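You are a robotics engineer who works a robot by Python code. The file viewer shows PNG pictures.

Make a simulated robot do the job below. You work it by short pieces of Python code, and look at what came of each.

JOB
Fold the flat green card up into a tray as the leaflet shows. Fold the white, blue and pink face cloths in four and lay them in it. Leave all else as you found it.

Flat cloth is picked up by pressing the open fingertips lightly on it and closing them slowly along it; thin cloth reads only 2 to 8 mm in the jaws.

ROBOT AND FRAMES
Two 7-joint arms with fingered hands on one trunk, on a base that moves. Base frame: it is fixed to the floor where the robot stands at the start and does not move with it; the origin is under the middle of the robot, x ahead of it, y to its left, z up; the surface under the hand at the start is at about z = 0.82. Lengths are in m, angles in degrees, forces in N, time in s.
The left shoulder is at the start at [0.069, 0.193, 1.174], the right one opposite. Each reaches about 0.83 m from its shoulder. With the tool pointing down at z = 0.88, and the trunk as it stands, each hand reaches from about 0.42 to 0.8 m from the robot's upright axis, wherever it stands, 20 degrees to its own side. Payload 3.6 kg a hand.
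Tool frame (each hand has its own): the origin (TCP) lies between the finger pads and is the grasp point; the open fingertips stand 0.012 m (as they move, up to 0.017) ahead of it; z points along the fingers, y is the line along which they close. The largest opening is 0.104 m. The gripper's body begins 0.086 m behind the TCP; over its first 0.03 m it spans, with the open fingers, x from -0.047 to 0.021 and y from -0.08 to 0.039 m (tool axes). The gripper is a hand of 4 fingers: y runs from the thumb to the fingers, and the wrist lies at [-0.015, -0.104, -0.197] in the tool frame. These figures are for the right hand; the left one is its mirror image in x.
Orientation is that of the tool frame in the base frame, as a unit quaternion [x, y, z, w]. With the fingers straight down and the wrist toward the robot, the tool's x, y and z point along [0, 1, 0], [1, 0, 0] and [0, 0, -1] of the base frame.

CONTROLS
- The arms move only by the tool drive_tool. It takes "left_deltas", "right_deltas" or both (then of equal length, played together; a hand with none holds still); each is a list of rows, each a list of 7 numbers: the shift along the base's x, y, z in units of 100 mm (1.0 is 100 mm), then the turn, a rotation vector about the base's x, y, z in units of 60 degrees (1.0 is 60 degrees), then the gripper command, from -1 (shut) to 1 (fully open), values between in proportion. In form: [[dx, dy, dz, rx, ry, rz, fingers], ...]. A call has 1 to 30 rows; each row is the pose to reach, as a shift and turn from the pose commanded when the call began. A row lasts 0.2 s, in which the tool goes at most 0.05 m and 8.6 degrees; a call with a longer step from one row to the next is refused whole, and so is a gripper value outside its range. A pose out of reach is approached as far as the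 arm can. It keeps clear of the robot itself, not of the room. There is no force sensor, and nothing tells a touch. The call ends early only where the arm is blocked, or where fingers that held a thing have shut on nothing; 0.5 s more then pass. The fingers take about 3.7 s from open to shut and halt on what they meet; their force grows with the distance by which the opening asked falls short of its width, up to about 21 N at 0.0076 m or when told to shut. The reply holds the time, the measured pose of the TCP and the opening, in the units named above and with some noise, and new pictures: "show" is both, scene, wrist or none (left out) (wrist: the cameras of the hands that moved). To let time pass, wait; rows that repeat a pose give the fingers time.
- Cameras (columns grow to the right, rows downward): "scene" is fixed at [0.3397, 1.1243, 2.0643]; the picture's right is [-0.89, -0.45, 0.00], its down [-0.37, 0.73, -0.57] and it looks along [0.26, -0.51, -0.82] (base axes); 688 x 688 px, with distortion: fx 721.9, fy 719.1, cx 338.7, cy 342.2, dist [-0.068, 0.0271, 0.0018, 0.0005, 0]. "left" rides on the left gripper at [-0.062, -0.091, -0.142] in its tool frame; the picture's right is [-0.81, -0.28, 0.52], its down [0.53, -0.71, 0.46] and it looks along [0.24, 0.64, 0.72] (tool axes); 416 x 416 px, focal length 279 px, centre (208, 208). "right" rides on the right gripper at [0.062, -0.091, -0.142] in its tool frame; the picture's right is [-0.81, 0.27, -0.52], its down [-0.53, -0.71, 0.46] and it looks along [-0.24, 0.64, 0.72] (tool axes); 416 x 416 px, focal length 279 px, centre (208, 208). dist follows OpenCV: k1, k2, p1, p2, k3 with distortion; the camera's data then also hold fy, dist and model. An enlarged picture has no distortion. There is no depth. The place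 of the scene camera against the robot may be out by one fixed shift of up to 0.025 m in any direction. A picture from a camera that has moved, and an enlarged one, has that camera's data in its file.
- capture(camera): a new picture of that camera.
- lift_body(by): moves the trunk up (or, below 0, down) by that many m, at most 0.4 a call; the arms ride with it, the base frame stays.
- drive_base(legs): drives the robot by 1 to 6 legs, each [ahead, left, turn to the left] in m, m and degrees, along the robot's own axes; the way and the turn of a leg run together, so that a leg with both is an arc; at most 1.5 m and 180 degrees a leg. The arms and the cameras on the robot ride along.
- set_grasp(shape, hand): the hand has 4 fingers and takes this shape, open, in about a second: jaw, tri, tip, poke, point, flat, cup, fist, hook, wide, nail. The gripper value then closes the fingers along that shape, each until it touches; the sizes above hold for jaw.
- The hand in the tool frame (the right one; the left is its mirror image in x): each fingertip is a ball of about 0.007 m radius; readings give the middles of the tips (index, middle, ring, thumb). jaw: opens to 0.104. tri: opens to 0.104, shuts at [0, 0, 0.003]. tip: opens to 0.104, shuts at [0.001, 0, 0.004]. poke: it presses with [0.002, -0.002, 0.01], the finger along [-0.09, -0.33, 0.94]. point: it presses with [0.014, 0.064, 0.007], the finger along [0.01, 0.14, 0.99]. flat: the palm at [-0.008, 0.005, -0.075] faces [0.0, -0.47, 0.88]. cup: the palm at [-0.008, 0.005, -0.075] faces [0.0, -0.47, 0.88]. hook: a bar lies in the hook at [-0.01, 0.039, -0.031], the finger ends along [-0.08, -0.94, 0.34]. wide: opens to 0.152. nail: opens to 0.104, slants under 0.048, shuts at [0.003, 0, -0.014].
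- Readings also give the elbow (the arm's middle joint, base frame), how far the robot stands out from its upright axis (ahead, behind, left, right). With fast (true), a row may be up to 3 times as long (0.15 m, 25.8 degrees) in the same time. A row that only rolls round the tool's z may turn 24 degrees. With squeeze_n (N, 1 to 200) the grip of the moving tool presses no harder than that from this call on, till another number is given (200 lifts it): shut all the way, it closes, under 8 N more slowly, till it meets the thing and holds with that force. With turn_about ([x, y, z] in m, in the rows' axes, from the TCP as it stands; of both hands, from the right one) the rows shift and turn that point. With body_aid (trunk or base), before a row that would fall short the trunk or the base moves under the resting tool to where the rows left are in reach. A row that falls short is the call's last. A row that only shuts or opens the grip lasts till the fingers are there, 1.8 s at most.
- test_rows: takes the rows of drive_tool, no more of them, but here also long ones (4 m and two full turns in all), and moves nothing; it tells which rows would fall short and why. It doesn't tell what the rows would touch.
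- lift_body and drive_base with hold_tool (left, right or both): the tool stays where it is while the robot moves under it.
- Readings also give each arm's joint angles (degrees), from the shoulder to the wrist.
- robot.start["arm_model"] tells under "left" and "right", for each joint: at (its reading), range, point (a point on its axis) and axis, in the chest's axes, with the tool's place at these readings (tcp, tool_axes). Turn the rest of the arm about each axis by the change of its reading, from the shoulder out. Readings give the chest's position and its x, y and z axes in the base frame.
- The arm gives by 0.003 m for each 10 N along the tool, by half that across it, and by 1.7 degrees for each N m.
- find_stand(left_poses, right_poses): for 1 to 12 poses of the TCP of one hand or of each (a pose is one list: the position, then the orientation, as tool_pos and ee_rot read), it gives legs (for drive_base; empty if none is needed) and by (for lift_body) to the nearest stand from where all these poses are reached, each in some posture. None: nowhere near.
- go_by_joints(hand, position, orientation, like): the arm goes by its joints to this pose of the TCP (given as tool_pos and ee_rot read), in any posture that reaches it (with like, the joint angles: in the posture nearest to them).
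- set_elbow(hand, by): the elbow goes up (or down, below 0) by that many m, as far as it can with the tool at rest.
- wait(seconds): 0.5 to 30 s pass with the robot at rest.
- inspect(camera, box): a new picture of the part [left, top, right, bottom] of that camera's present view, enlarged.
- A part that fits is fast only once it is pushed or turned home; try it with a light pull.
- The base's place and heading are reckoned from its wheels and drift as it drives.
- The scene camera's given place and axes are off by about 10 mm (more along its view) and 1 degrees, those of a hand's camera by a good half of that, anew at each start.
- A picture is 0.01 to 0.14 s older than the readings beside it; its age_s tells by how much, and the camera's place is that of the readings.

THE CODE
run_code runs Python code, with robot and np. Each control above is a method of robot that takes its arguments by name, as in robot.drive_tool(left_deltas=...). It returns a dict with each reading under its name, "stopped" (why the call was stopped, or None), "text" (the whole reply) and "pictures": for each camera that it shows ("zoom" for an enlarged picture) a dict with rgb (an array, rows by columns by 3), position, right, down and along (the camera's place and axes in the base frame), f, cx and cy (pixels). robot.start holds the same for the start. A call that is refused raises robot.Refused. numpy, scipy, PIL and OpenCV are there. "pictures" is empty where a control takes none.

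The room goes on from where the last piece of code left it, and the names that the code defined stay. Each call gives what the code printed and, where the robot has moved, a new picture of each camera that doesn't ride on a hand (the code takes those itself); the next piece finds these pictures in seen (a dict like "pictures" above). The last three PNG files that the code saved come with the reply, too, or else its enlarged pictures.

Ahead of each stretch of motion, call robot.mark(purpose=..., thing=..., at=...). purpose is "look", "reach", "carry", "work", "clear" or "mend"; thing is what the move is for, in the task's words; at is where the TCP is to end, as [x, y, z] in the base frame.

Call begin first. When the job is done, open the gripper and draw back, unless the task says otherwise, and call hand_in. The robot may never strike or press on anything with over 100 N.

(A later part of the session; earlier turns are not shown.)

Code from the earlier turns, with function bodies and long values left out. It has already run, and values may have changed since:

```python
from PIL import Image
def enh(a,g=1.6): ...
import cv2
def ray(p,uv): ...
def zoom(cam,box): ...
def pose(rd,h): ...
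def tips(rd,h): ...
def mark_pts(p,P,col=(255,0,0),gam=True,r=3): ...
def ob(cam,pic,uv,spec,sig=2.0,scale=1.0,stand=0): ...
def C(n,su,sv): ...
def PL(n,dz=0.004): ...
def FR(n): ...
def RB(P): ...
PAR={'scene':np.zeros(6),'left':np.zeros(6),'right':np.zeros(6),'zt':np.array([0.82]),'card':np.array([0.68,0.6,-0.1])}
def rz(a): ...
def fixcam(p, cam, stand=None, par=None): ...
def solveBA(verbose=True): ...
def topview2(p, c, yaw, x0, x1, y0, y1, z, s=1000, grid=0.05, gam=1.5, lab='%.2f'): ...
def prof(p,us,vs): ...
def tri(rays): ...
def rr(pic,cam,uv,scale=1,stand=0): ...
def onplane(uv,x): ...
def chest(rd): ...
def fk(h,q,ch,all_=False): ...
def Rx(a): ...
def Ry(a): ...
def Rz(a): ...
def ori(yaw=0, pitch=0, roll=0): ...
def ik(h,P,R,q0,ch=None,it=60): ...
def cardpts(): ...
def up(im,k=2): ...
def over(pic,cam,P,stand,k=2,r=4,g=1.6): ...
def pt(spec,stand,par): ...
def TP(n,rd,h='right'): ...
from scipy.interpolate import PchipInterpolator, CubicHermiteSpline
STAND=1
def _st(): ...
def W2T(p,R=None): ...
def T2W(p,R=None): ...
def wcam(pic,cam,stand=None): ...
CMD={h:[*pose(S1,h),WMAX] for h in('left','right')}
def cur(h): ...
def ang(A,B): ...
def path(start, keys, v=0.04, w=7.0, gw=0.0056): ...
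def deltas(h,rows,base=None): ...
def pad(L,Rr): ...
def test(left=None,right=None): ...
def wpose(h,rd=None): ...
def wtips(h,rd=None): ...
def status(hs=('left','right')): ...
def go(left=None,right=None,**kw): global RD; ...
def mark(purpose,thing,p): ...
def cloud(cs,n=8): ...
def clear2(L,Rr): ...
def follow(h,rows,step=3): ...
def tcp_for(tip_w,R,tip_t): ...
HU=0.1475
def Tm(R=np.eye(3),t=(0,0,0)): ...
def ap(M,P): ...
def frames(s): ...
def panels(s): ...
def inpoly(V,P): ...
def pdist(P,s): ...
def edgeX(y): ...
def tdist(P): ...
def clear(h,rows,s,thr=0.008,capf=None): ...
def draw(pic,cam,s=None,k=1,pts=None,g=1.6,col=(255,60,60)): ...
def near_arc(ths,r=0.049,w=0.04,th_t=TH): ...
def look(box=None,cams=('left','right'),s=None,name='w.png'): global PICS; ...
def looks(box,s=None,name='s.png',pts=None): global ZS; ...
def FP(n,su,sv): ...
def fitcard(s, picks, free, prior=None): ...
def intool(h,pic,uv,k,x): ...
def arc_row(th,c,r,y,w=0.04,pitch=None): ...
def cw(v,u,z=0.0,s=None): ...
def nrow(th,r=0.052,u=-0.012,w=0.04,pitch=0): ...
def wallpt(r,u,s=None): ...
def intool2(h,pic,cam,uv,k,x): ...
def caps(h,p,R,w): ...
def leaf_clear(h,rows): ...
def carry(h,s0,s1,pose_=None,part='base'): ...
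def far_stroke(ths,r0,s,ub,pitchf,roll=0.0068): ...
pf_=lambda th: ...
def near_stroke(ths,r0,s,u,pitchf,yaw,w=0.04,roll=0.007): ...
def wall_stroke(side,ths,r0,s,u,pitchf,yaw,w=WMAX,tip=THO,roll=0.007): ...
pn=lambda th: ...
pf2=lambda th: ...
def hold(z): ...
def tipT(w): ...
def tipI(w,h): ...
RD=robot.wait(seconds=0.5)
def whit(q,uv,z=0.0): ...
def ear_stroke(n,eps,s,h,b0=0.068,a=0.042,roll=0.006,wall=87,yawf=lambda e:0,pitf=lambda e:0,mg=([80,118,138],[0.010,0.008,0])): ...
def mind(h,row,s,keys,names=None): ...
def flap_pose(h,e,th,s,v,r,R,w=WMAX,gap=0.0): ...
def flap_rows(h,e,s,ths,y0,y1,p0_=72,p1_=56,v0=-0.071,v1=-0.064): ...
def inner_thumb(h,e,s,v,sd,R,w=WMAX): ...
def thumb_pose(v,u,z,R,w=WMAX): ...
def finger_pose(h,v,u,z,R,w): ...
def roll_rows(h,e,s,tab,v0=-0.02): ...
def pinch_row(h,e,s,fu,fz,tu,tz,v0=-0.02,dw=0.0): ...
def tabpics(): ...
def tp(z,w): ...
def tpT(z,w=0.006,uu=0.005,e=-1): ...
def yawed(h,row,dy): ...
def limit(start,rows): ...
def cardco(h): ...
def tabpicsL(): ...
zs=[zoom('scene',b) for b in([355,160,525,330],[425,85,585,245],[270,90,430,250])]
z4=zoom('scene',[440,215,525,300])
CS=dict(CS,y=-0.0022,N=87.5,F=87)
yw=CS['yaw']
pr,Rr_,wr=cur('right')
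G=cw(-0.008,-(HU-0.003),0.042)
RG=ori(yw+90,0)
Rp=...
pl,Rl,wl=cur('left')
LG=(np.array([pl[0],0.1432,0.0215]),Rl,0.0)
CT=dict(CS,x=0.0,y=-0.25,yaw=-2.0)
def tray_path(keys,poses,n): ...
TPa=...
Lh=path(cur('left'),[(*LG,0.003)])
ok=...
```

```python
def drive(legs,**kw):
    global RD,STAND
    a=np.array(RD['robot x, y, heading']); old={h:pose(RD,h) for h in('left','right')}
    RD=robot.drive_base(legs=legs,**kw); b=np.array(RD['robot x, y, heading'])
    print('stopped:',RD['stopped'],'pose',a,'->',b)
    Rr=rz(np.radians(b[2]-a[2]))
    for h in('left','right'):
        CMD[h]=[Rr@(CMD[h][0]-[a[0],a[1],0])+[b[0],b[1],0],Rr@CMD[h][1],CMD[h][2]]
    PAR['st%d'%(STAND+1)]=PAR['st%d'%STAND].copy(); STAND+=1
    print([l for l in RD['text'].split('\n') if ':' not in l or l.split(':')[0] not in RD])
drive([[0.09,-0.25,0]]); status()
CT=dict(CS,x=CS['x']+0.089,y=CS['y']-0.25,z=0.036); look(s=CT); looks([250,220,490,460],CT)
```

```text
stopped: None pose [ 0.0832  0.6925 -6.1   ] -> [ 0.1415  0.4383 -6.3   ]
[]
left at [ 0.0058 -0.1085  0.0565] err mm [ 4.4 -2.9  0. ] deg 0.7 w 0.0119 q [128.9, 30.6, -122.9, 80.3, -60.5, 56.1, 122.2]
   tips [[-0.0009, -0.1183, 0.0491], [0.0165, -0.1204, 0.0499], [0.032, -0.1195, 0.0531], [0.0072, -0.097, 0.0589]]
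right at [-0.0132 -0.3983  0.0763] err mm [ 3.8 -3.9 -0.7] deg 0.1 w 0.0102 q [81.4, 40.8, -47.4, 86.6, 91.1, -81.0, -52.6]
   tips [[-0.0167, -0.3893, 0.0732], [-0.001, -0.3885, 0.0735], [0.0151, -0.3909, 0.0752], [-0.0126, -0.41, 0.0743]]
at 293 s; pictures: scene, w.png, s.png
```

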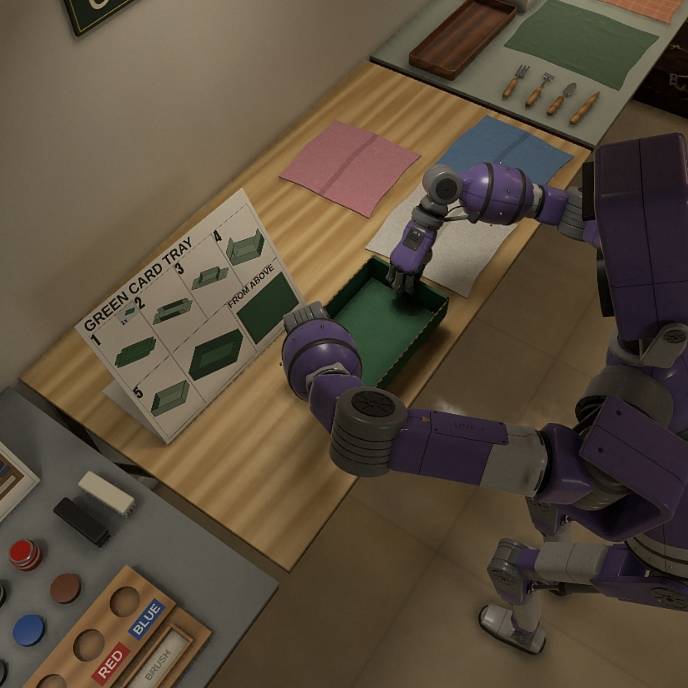

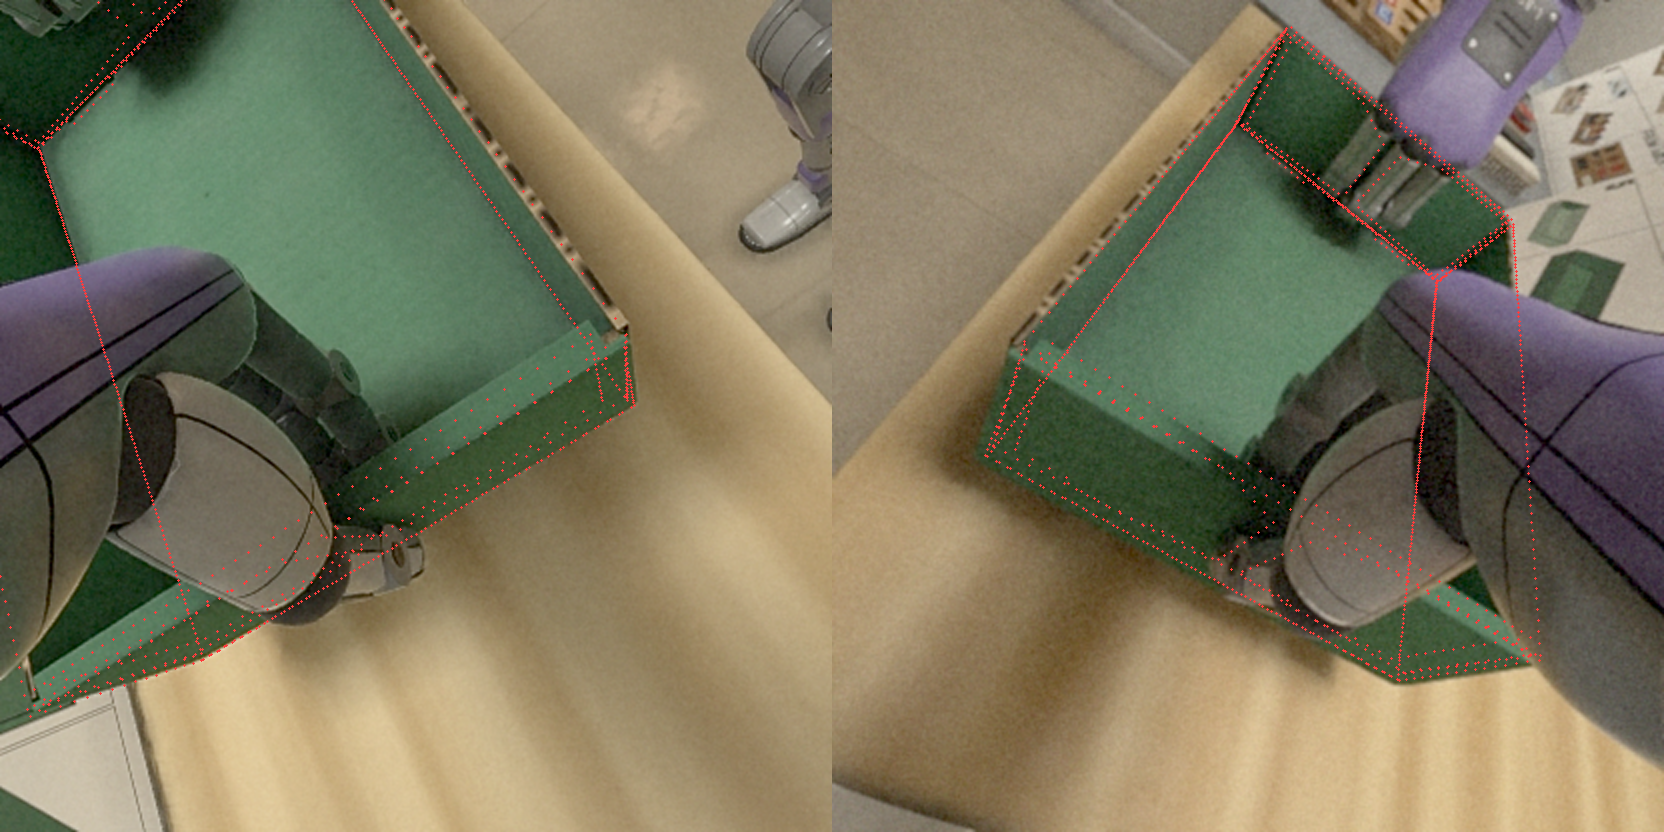

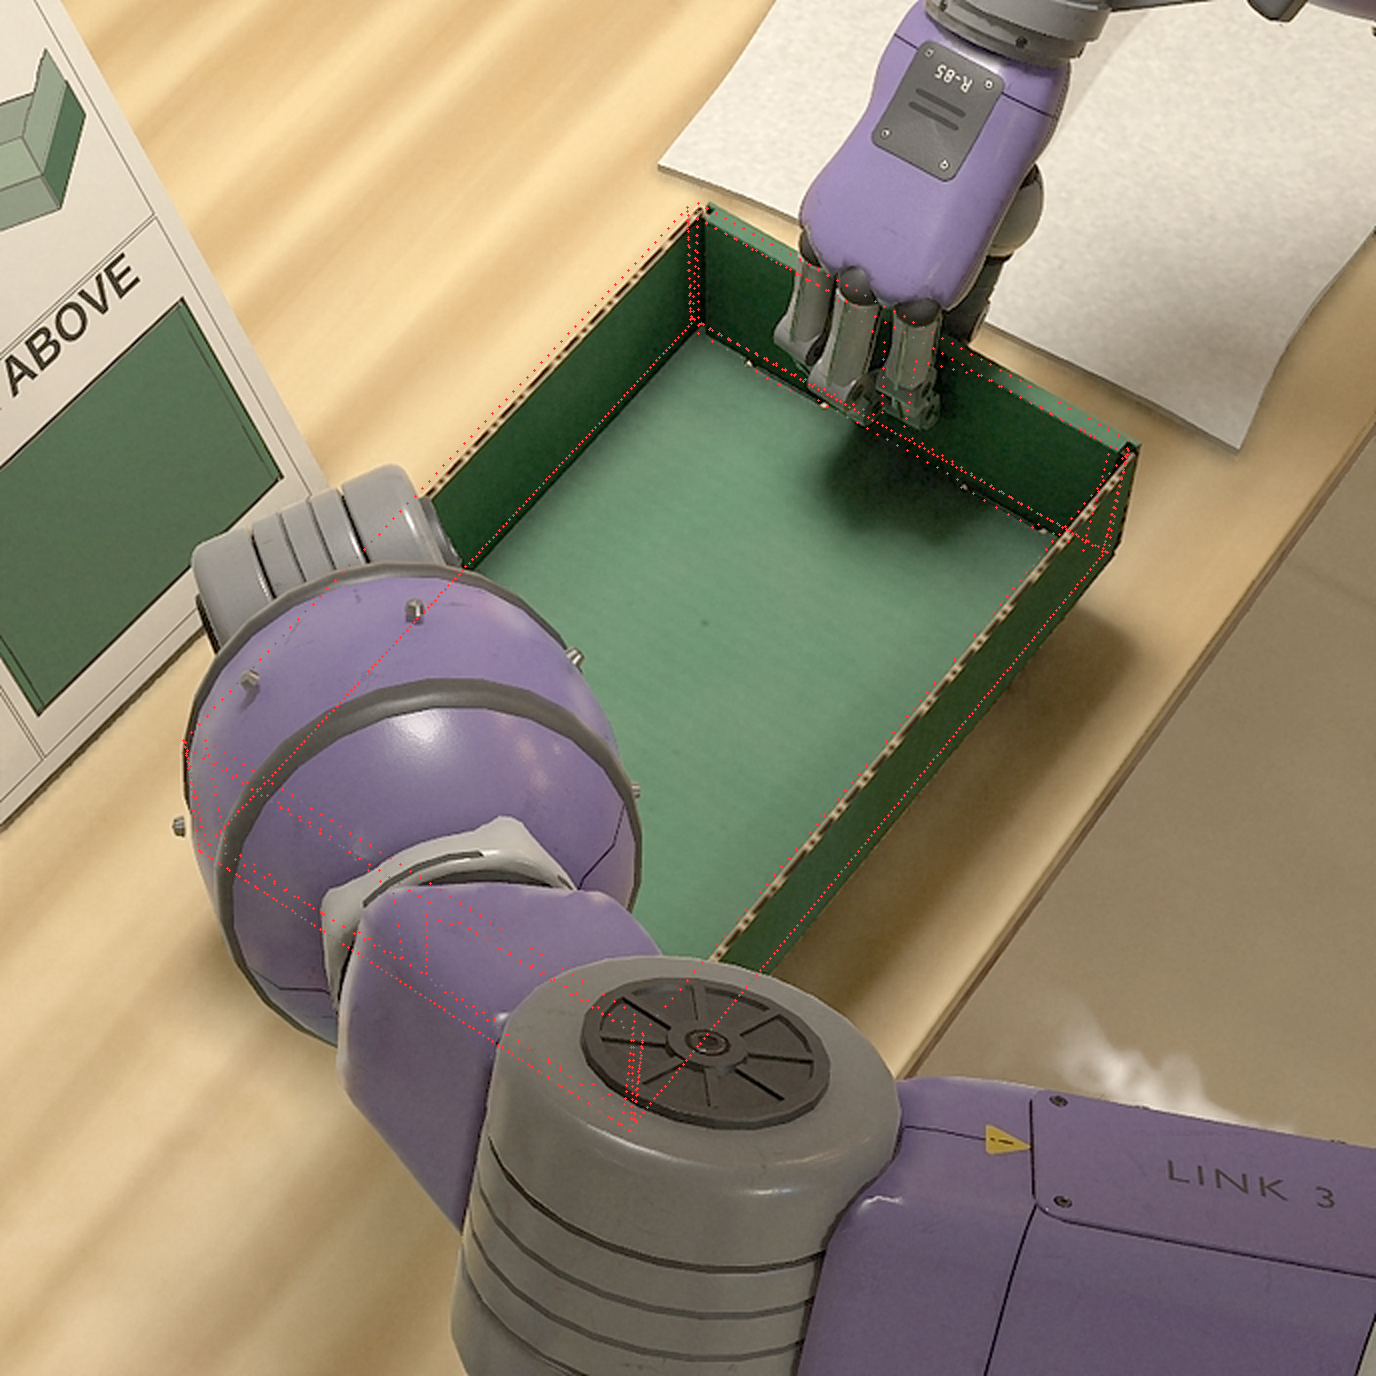

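```python
for h in('left','right'):
    p,R,w=cur(h); CMD[h]=[*W2T(p+[0.0036,-0.0028,0],R),w]
def drive(legs,**kw):
    global RD,STAND
    a=np.array(RD['robot x, y, heading']); old={h:pose(RD,h) for h in('left','right')}
    RD=robot.drive_base(legs=legs,**kw); b=np.array(RD['robot x, y, heading'])
    print('stopped:',RD['stopped'],'pose',a,'->',b)
    Rr=rz(np.radians(b[2]-a[2]))
    for h in('left','right'):
        CMD[h]=[pose(RD,h)[0]+Rr@(CMD[h][0]-old[h][0]),Rr@CMD[h][1],CMD[h][2]]
    PAR['st%d'%(STAND+1)]=PAR['st%d'%STAND].copy(); STAND+=1
    print([l for l in RD['text'].split('\n') if ':' not in l or l.split(':')[0] not in RD])
CT=dict(CS,x=CS['x']+0.0877,y=CS['y']-0.2516,yaw=-4.4,z=0.0358); CD=dict(CT,yaw=-2.0,z=0.0003)
Ls=path(cur('left'),[(*carry('left',CT,dict(CD,z=0.008)),0.012),(*carry('left',CT,CD),0.005)]); Rs=path(cur('right'),[(*carry('right',CT,dict(CD,z=0.008)),0.012),(*carry('right',CT,CD),0.005)])
mark('carry','green card tray',Ls[-1][0]); ok=go(left=Ls,right=Rs); status()
CS=dict(CD,z=0.0008); yw=CS['yaw']
p,R,w=cur('left'); RP=ori(yw-90,-17)
def tpT(z,w=0.006,uu=0.005): return (tcp_for(cw(0.0,(HU-uu),z),RP,tipT(w)),RP,w)
Lu=path((p,R,0.006),[(p+[0,-0.001,0.003],R,0.018,0.006),(p+[0.003,0.001,0.03],ori(yw-90,-19),0.026,0.014),(cw(-0.002,HU-0.008,0.093),RP,0.016,0.02),(*tpT(0.084),0.008)])
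p,R,w=cur('right')
Ru=path((p,R,0.006),[(p+[0,0,0.002],R,0.02,0.006),(p+[0,0,0.05],R,0.034,0.02),(p+[-0.03,-0.02,0.085],ori(55,0),0.05)])
clear('left',Lu[2:],CS,0.006); clear('right',Ru[2:],CS,0.006)
mark('clear','green card tray',Ru[-1][0]); ok=go(left=Lu,right=Ru); status(); look(s=CS); looks([250,220,490,460],CS)
```

```text
left at [-0.0007 -0.1089  0.022 ] err mm [ 0.4 -0.4  1. ] deg 1.2 w 0.0116 q [125.4, 30.6, -124.1, 80.5, -62.3, 51.4, 124.6]
   tips [[-0.007, -0.119, 0.0147], [0.0105, -0.1203, 0.0155], [0.0259, -0.1188, 0.0187], [0.0002, -0.0985, 0.0234]]
right at [-0.0073 -0.3991  0.0414] err mm [ 0.1 -1.2 -0.1] deg 0.2 w 0.0086 q [79.5, 38.4, -48.3, 81.0, 90.4, -79.9, -59.5]
   tips [[-0.013, -0.3905, 0.0384], [0.0045, -0.3888, 0.0386], [0.0209, -0.3911, 0.0411], [-0.0062, -0.4107, 0.0394]]
left near: {'Li': (0.0041, 0, 'index2')}
right near: {'R': (0.0056, 0, 'th2')}
left at [ 0.0113 -0.1222  0.0839] err mm [1.  0.1 0.1] deg 0.8 w 0.0069 q [129.5, 32.3, -118.8, 79.7, -57.2, 57.5, 122.2]
   tips [[0.0051, -0.1313, 0.0771], [0.0222, -0.1316, 0.0775], [0.0379, -0.1324, 0.0813], [0.0114, -0.1105, 0.0836]]
right at [-0.0374 -0.4185  0.1265] err mm [ 0.  -0.6 -0. ] deg 0.2 w 0.0492 q [78.2, 53.3, -43.4, 109.6, 79.4, -72.7, -11.5]
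   tips [[-0.024, -0.3887, 0.1233], [-0.0103, -0.3991, 0.1215], [0.0049, -0.4074, 0.1261], [-0.057, -0.4458, 0.1238]]
at 297 s; pictures: scene, w.png, s.png
```

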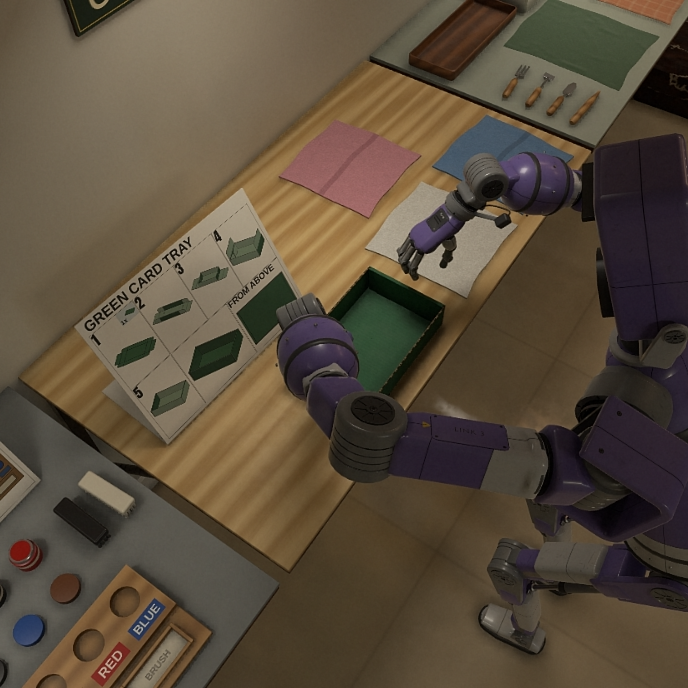

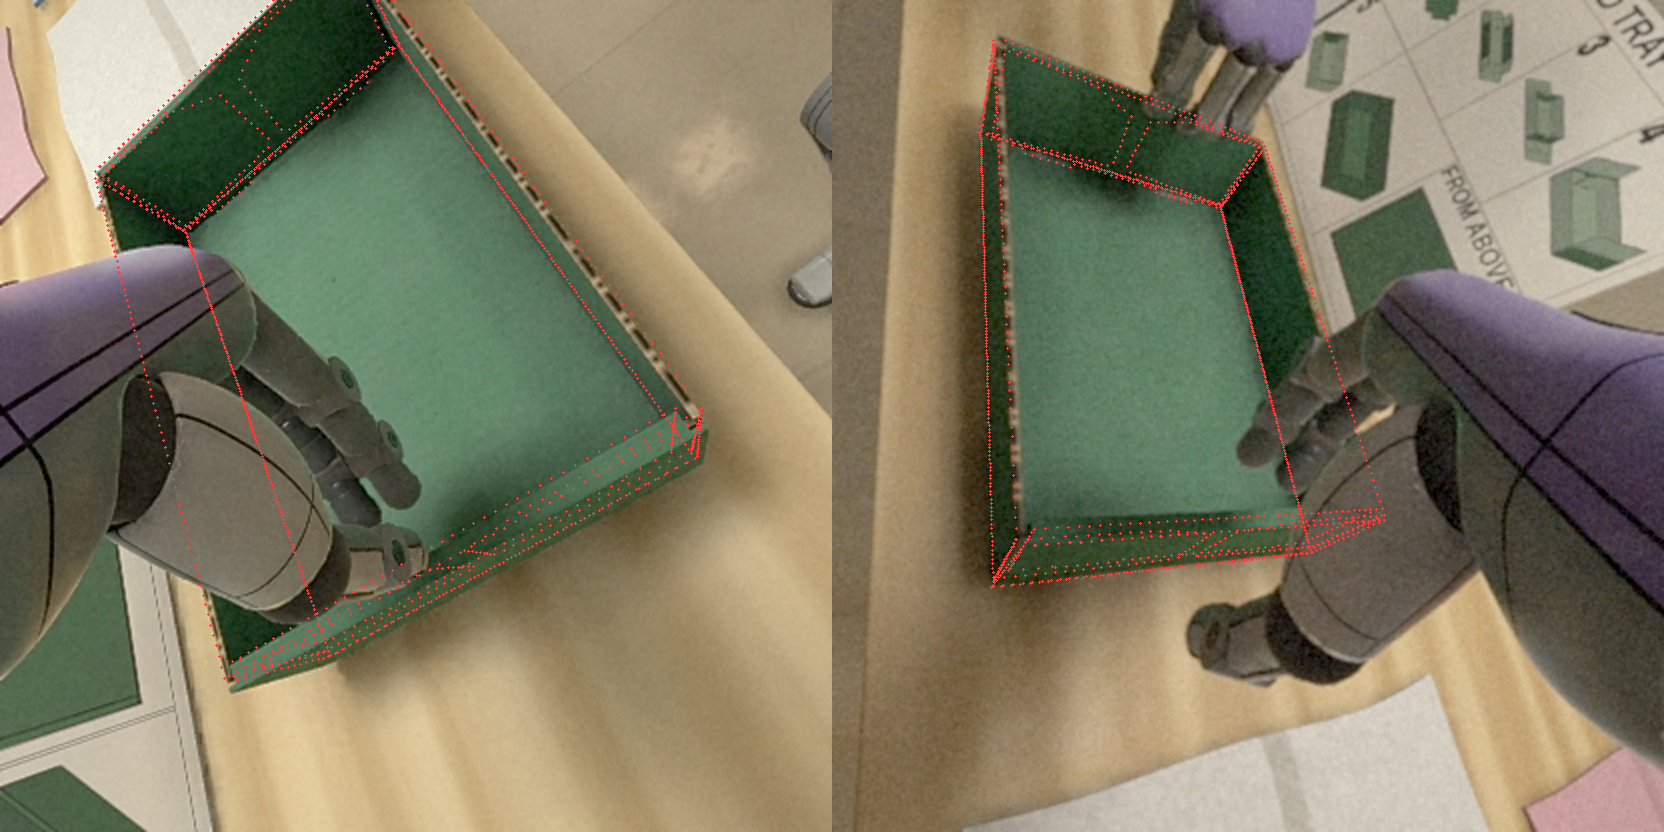

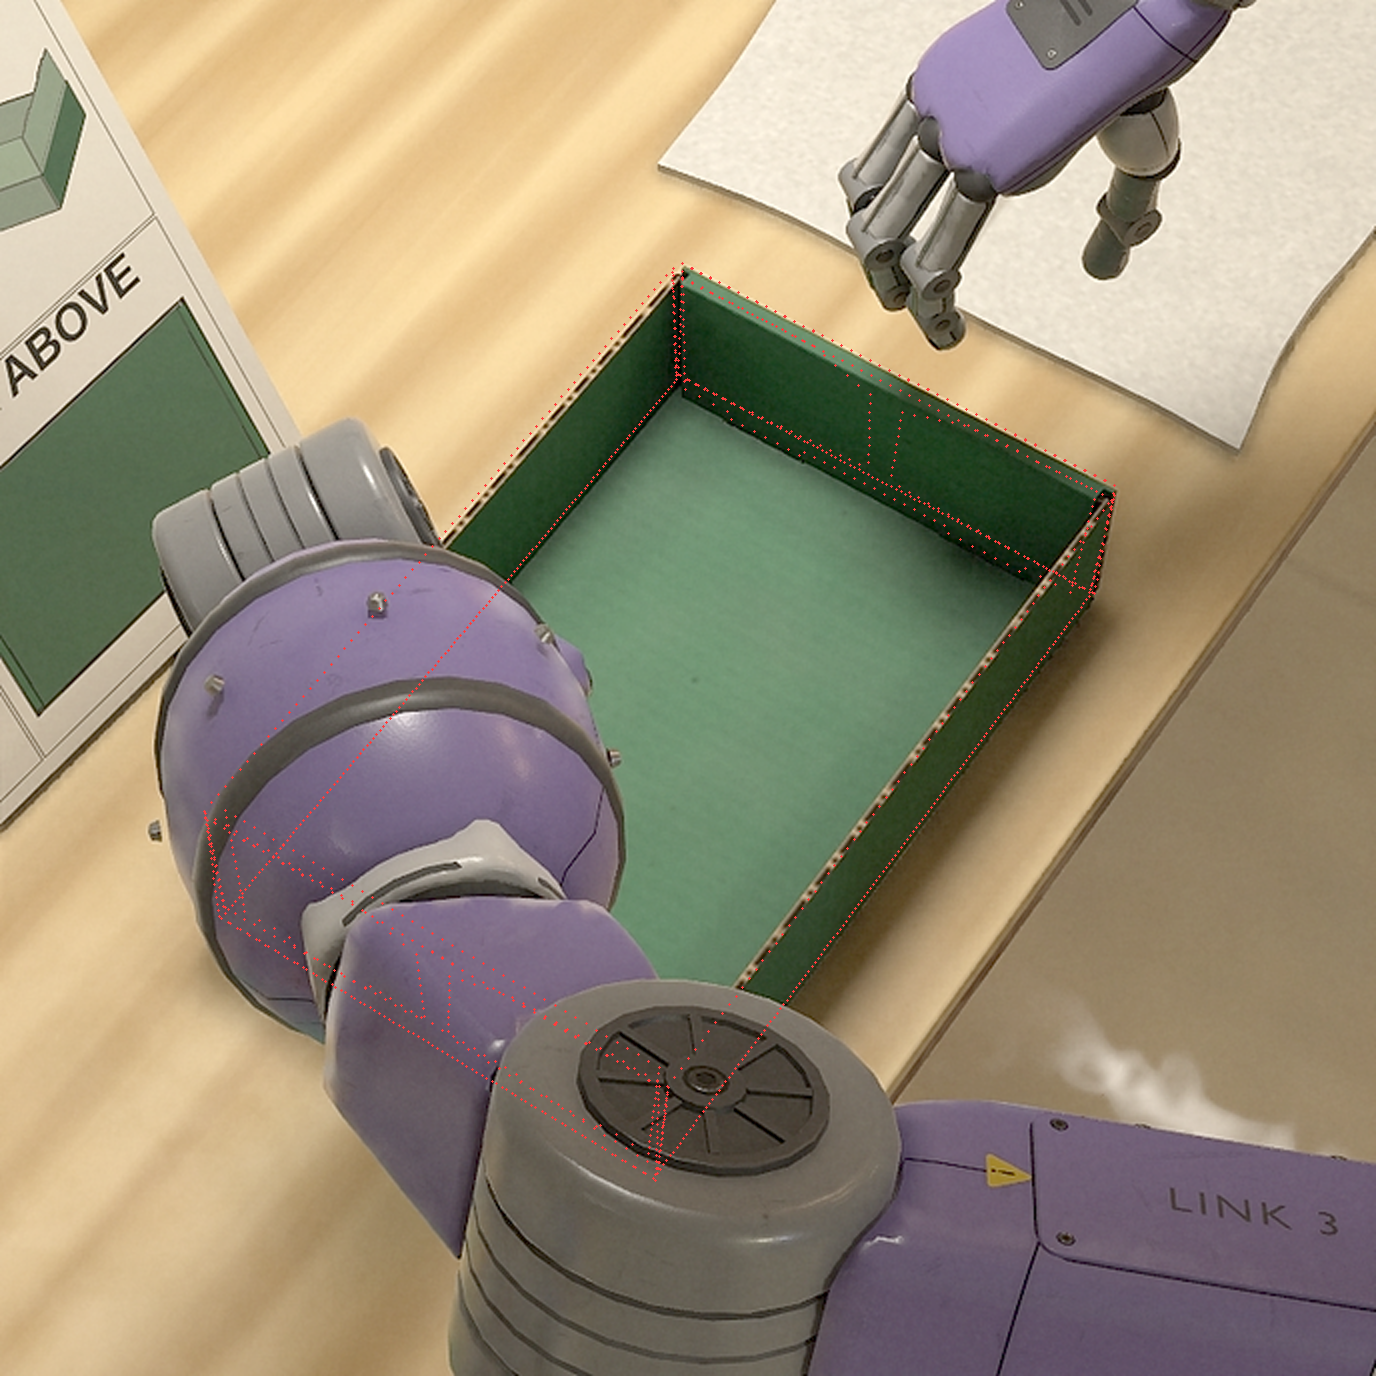

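```python
b0=zoom('right',[75,50,165,140]); 
Pn=path(cur('left'),[(*tpT(0.076,uu=0.004),0.005),(*tpT(0.063,uu=0.004),0.004)])
mark('work','left inner wall of the green card',Pn[-1][0]); ok=go(left=Pn,squeeze_n=200); status(('left',)); print(cardco('left'))
b1=zoom('right',[75,50,165,140]); b2=zoom('left',[80,10,210,140]); b3=zoom('scene',[365,275,445,335])
Image.fromarray(np.vstack([np.hstack([draw(b0,'right',None,2,g=2.6),draw(b1,'right',None,2,g=2.6)]),np.hstack([draw(b2,'left',None,2,g=2.6),cv2.resize(enh(b3['rgb'],2.2),(832,832))])])).save('w.png')
```

```text
left at [ 0.0113 -0.1247  0.0741] err mm [ 0.9 -3.4 11.3] deg 0.8 w 0.0036 q [128.3, 31.7, -119.1, 79.2, -58.0, 56.3, 122.5]
   tips [[0.0042, -0.1327, 0.0673], [0.0222, -0.134, 0.0677], [0.0379, -0.1348, 0.0716], [0.0112, -0.1107, 0.0733]]
[[-0.0057, 0.121, 0.0673], [0.0123, 0.1203, 0.0677], [0.028, 0.1201, 0.0716], [0.0005, 0.1432, 0.0733]]
at 299 s; pictures: scene, w.png
```

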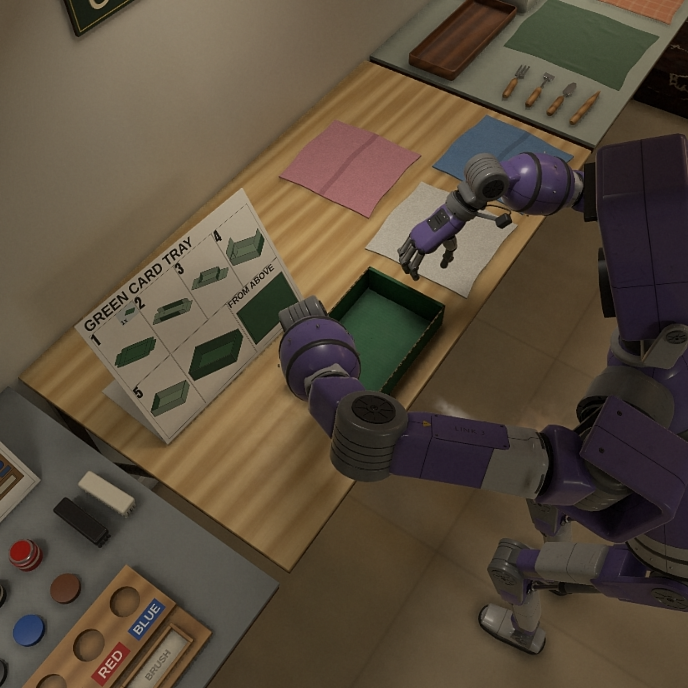

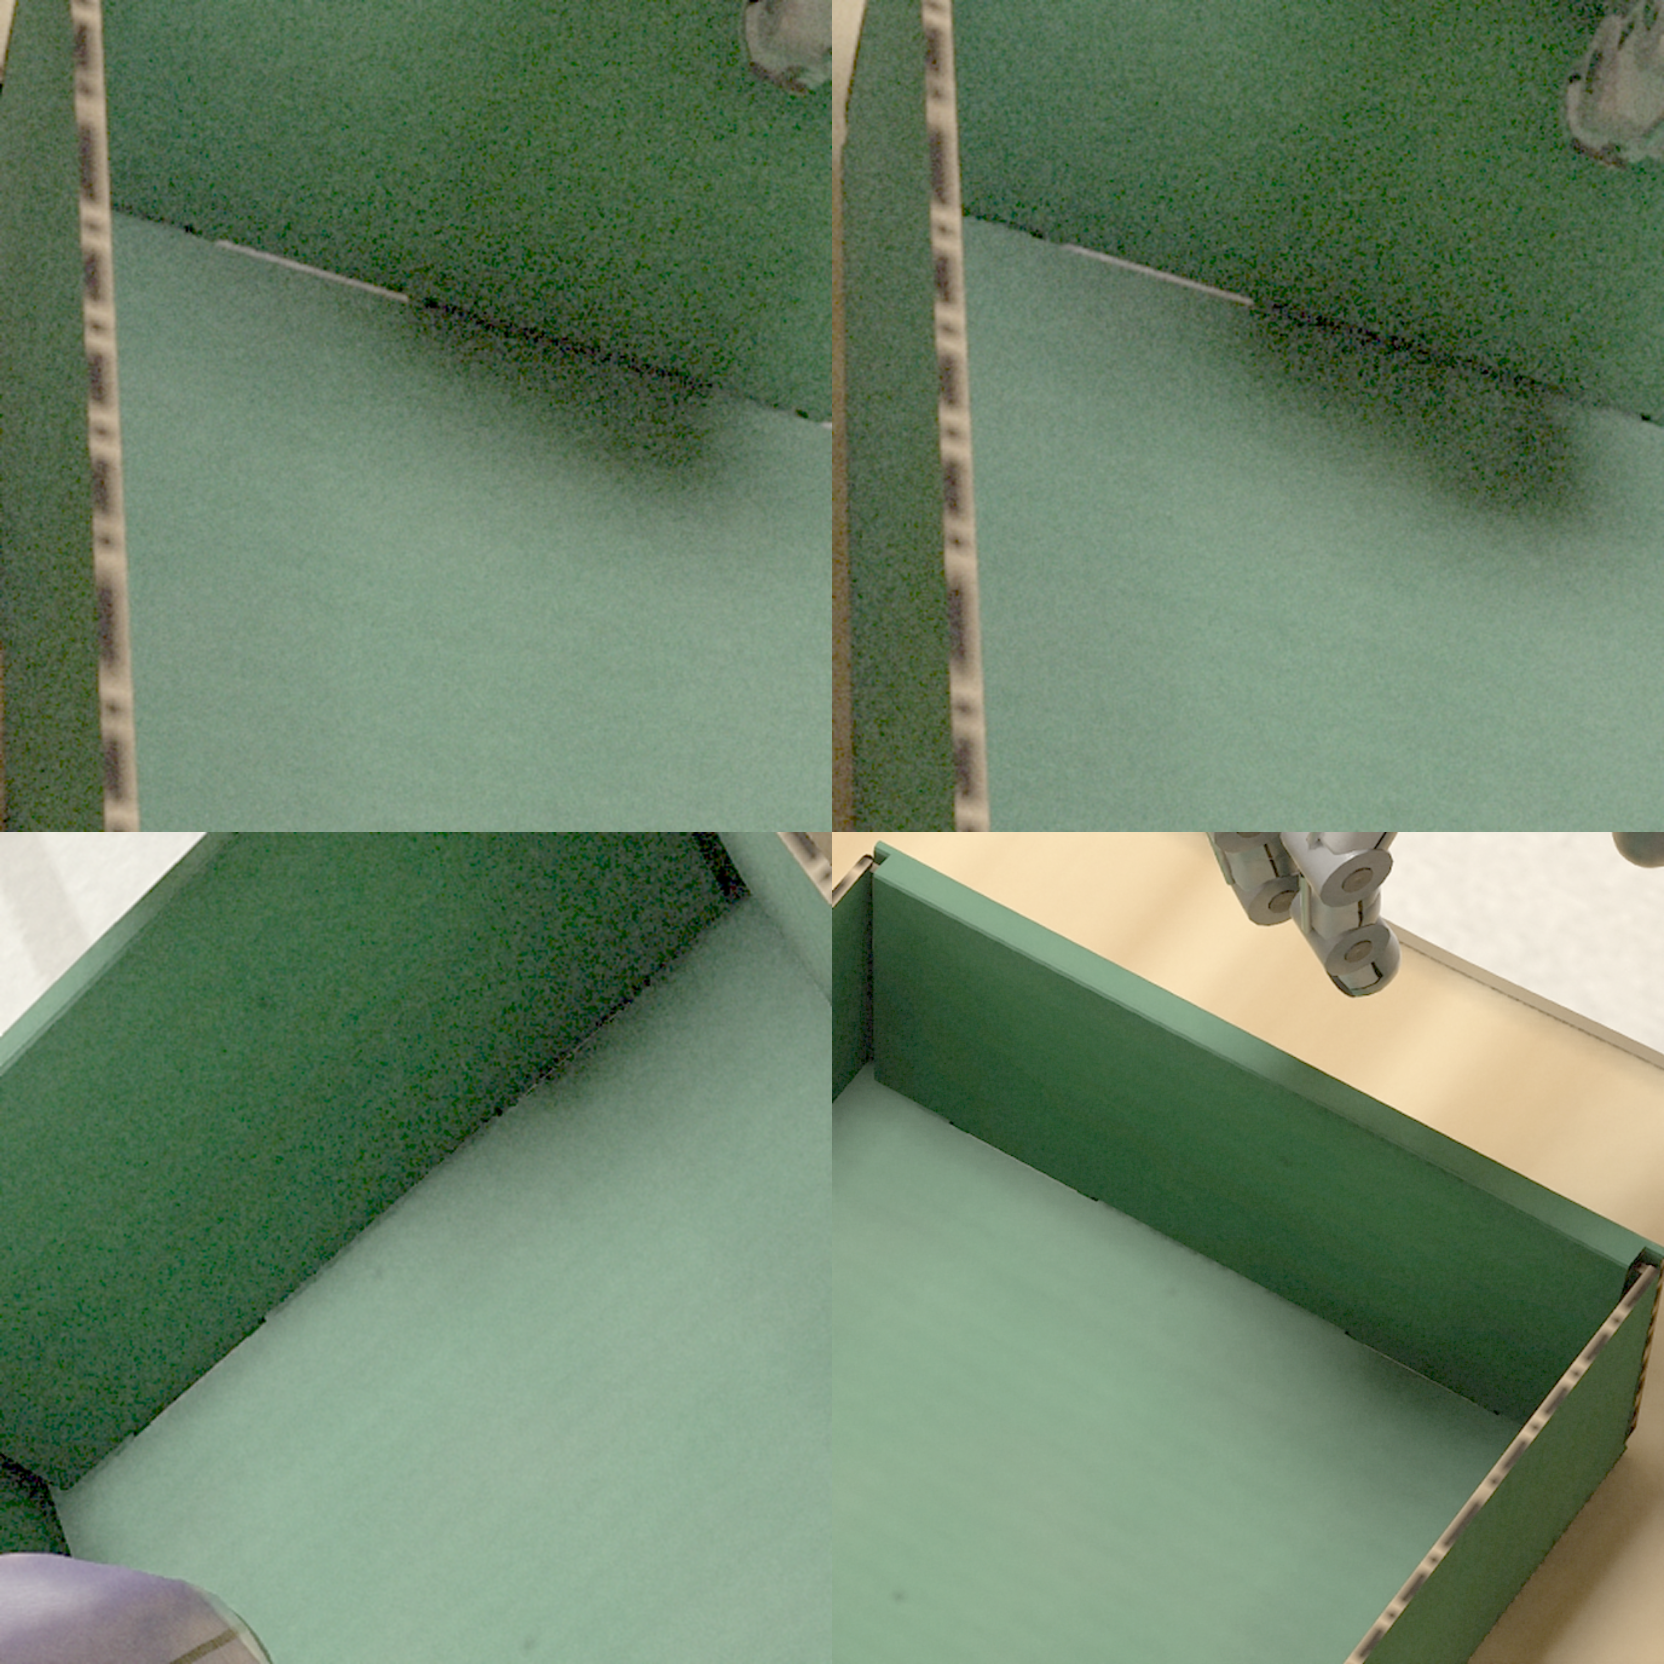

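```python
def beadL():
    b1=zoom('right',[90,60,140,110]); b2=zoom('right',[160,75,210,125]); b3=zoom('left',[140,20,200,80]); b4=zoom('right',[75,10,155,90])
    Image.fromarray(np.vstack([np.hstack([draw(b1,'right',None,2,g=2.6),draw(b2,'right',None,2,g=2.6)]),np.hstack([draw(b3,'left',None,2,g=2.6),draw(b4,'right',None,2,g=2.6)])])).save('w.png')
beadL()
```

```text
at 299 s; pictures: w.png
```

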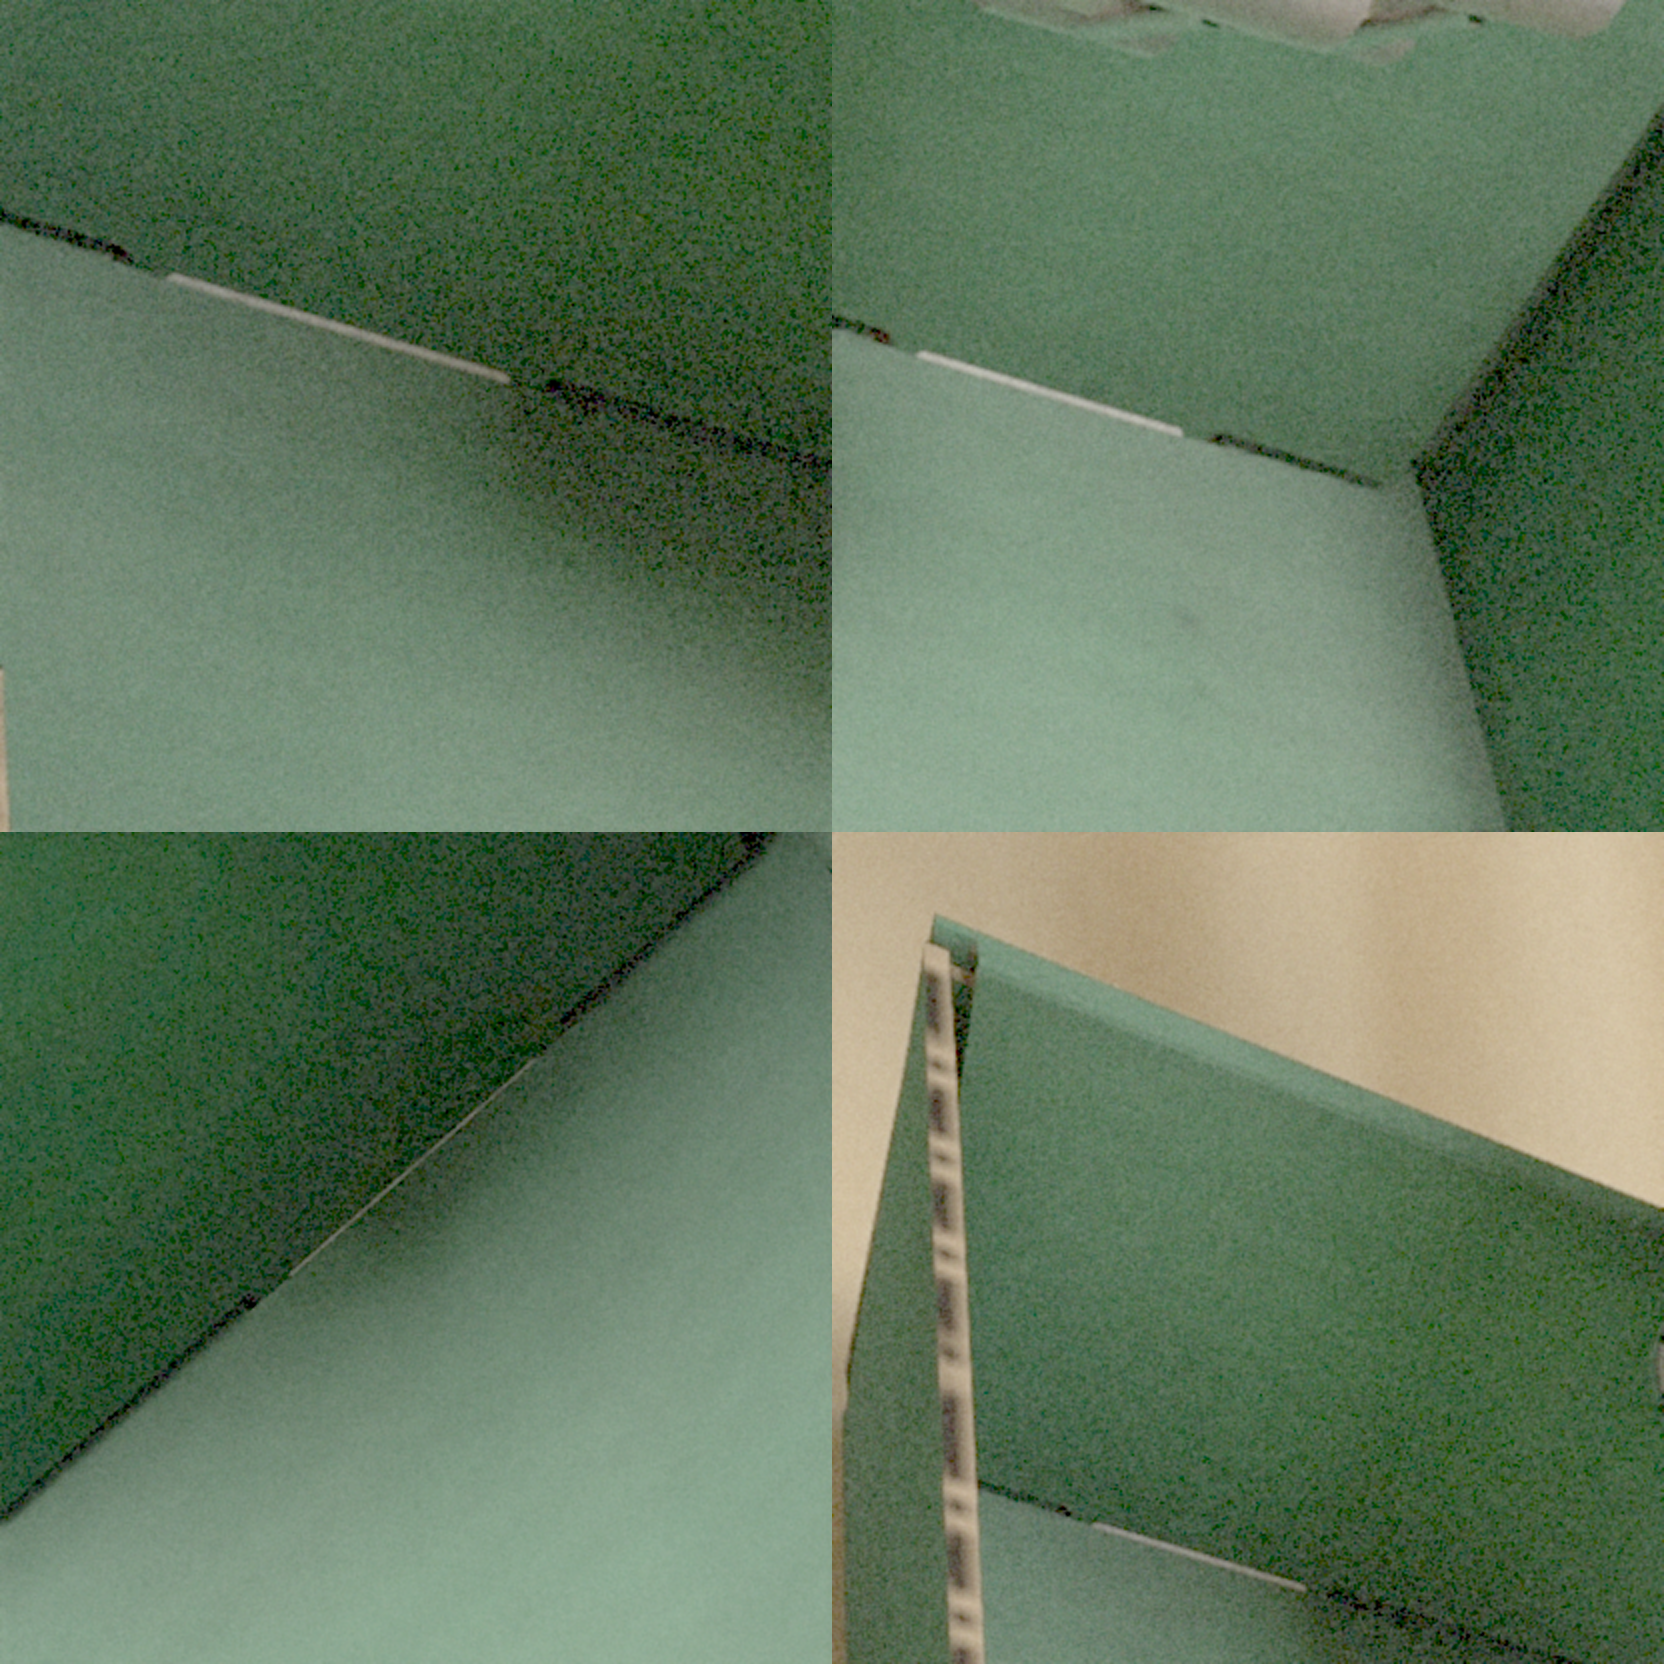

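```python
RD=robot.wait(seconds=4); status(('left',)); beadL()
```

```text
left at [ 0.0109 -0.1231  0.074 ] err mm [ 0.5 -1.8 11.2] deg 0.6 w 0.005 q [128.4, 31.7, -119.2, 79.2, -58.0, 56.4, 122.5]
   tips [[0.0039, -0.1311, 0.0672], [0.0218, -0.1324, 0.0676], [0.0376, -0.1331, 0.0714], [0.0114, -0.1123, 0.0749]]
at 303 s; pictures: scene, w.png
```

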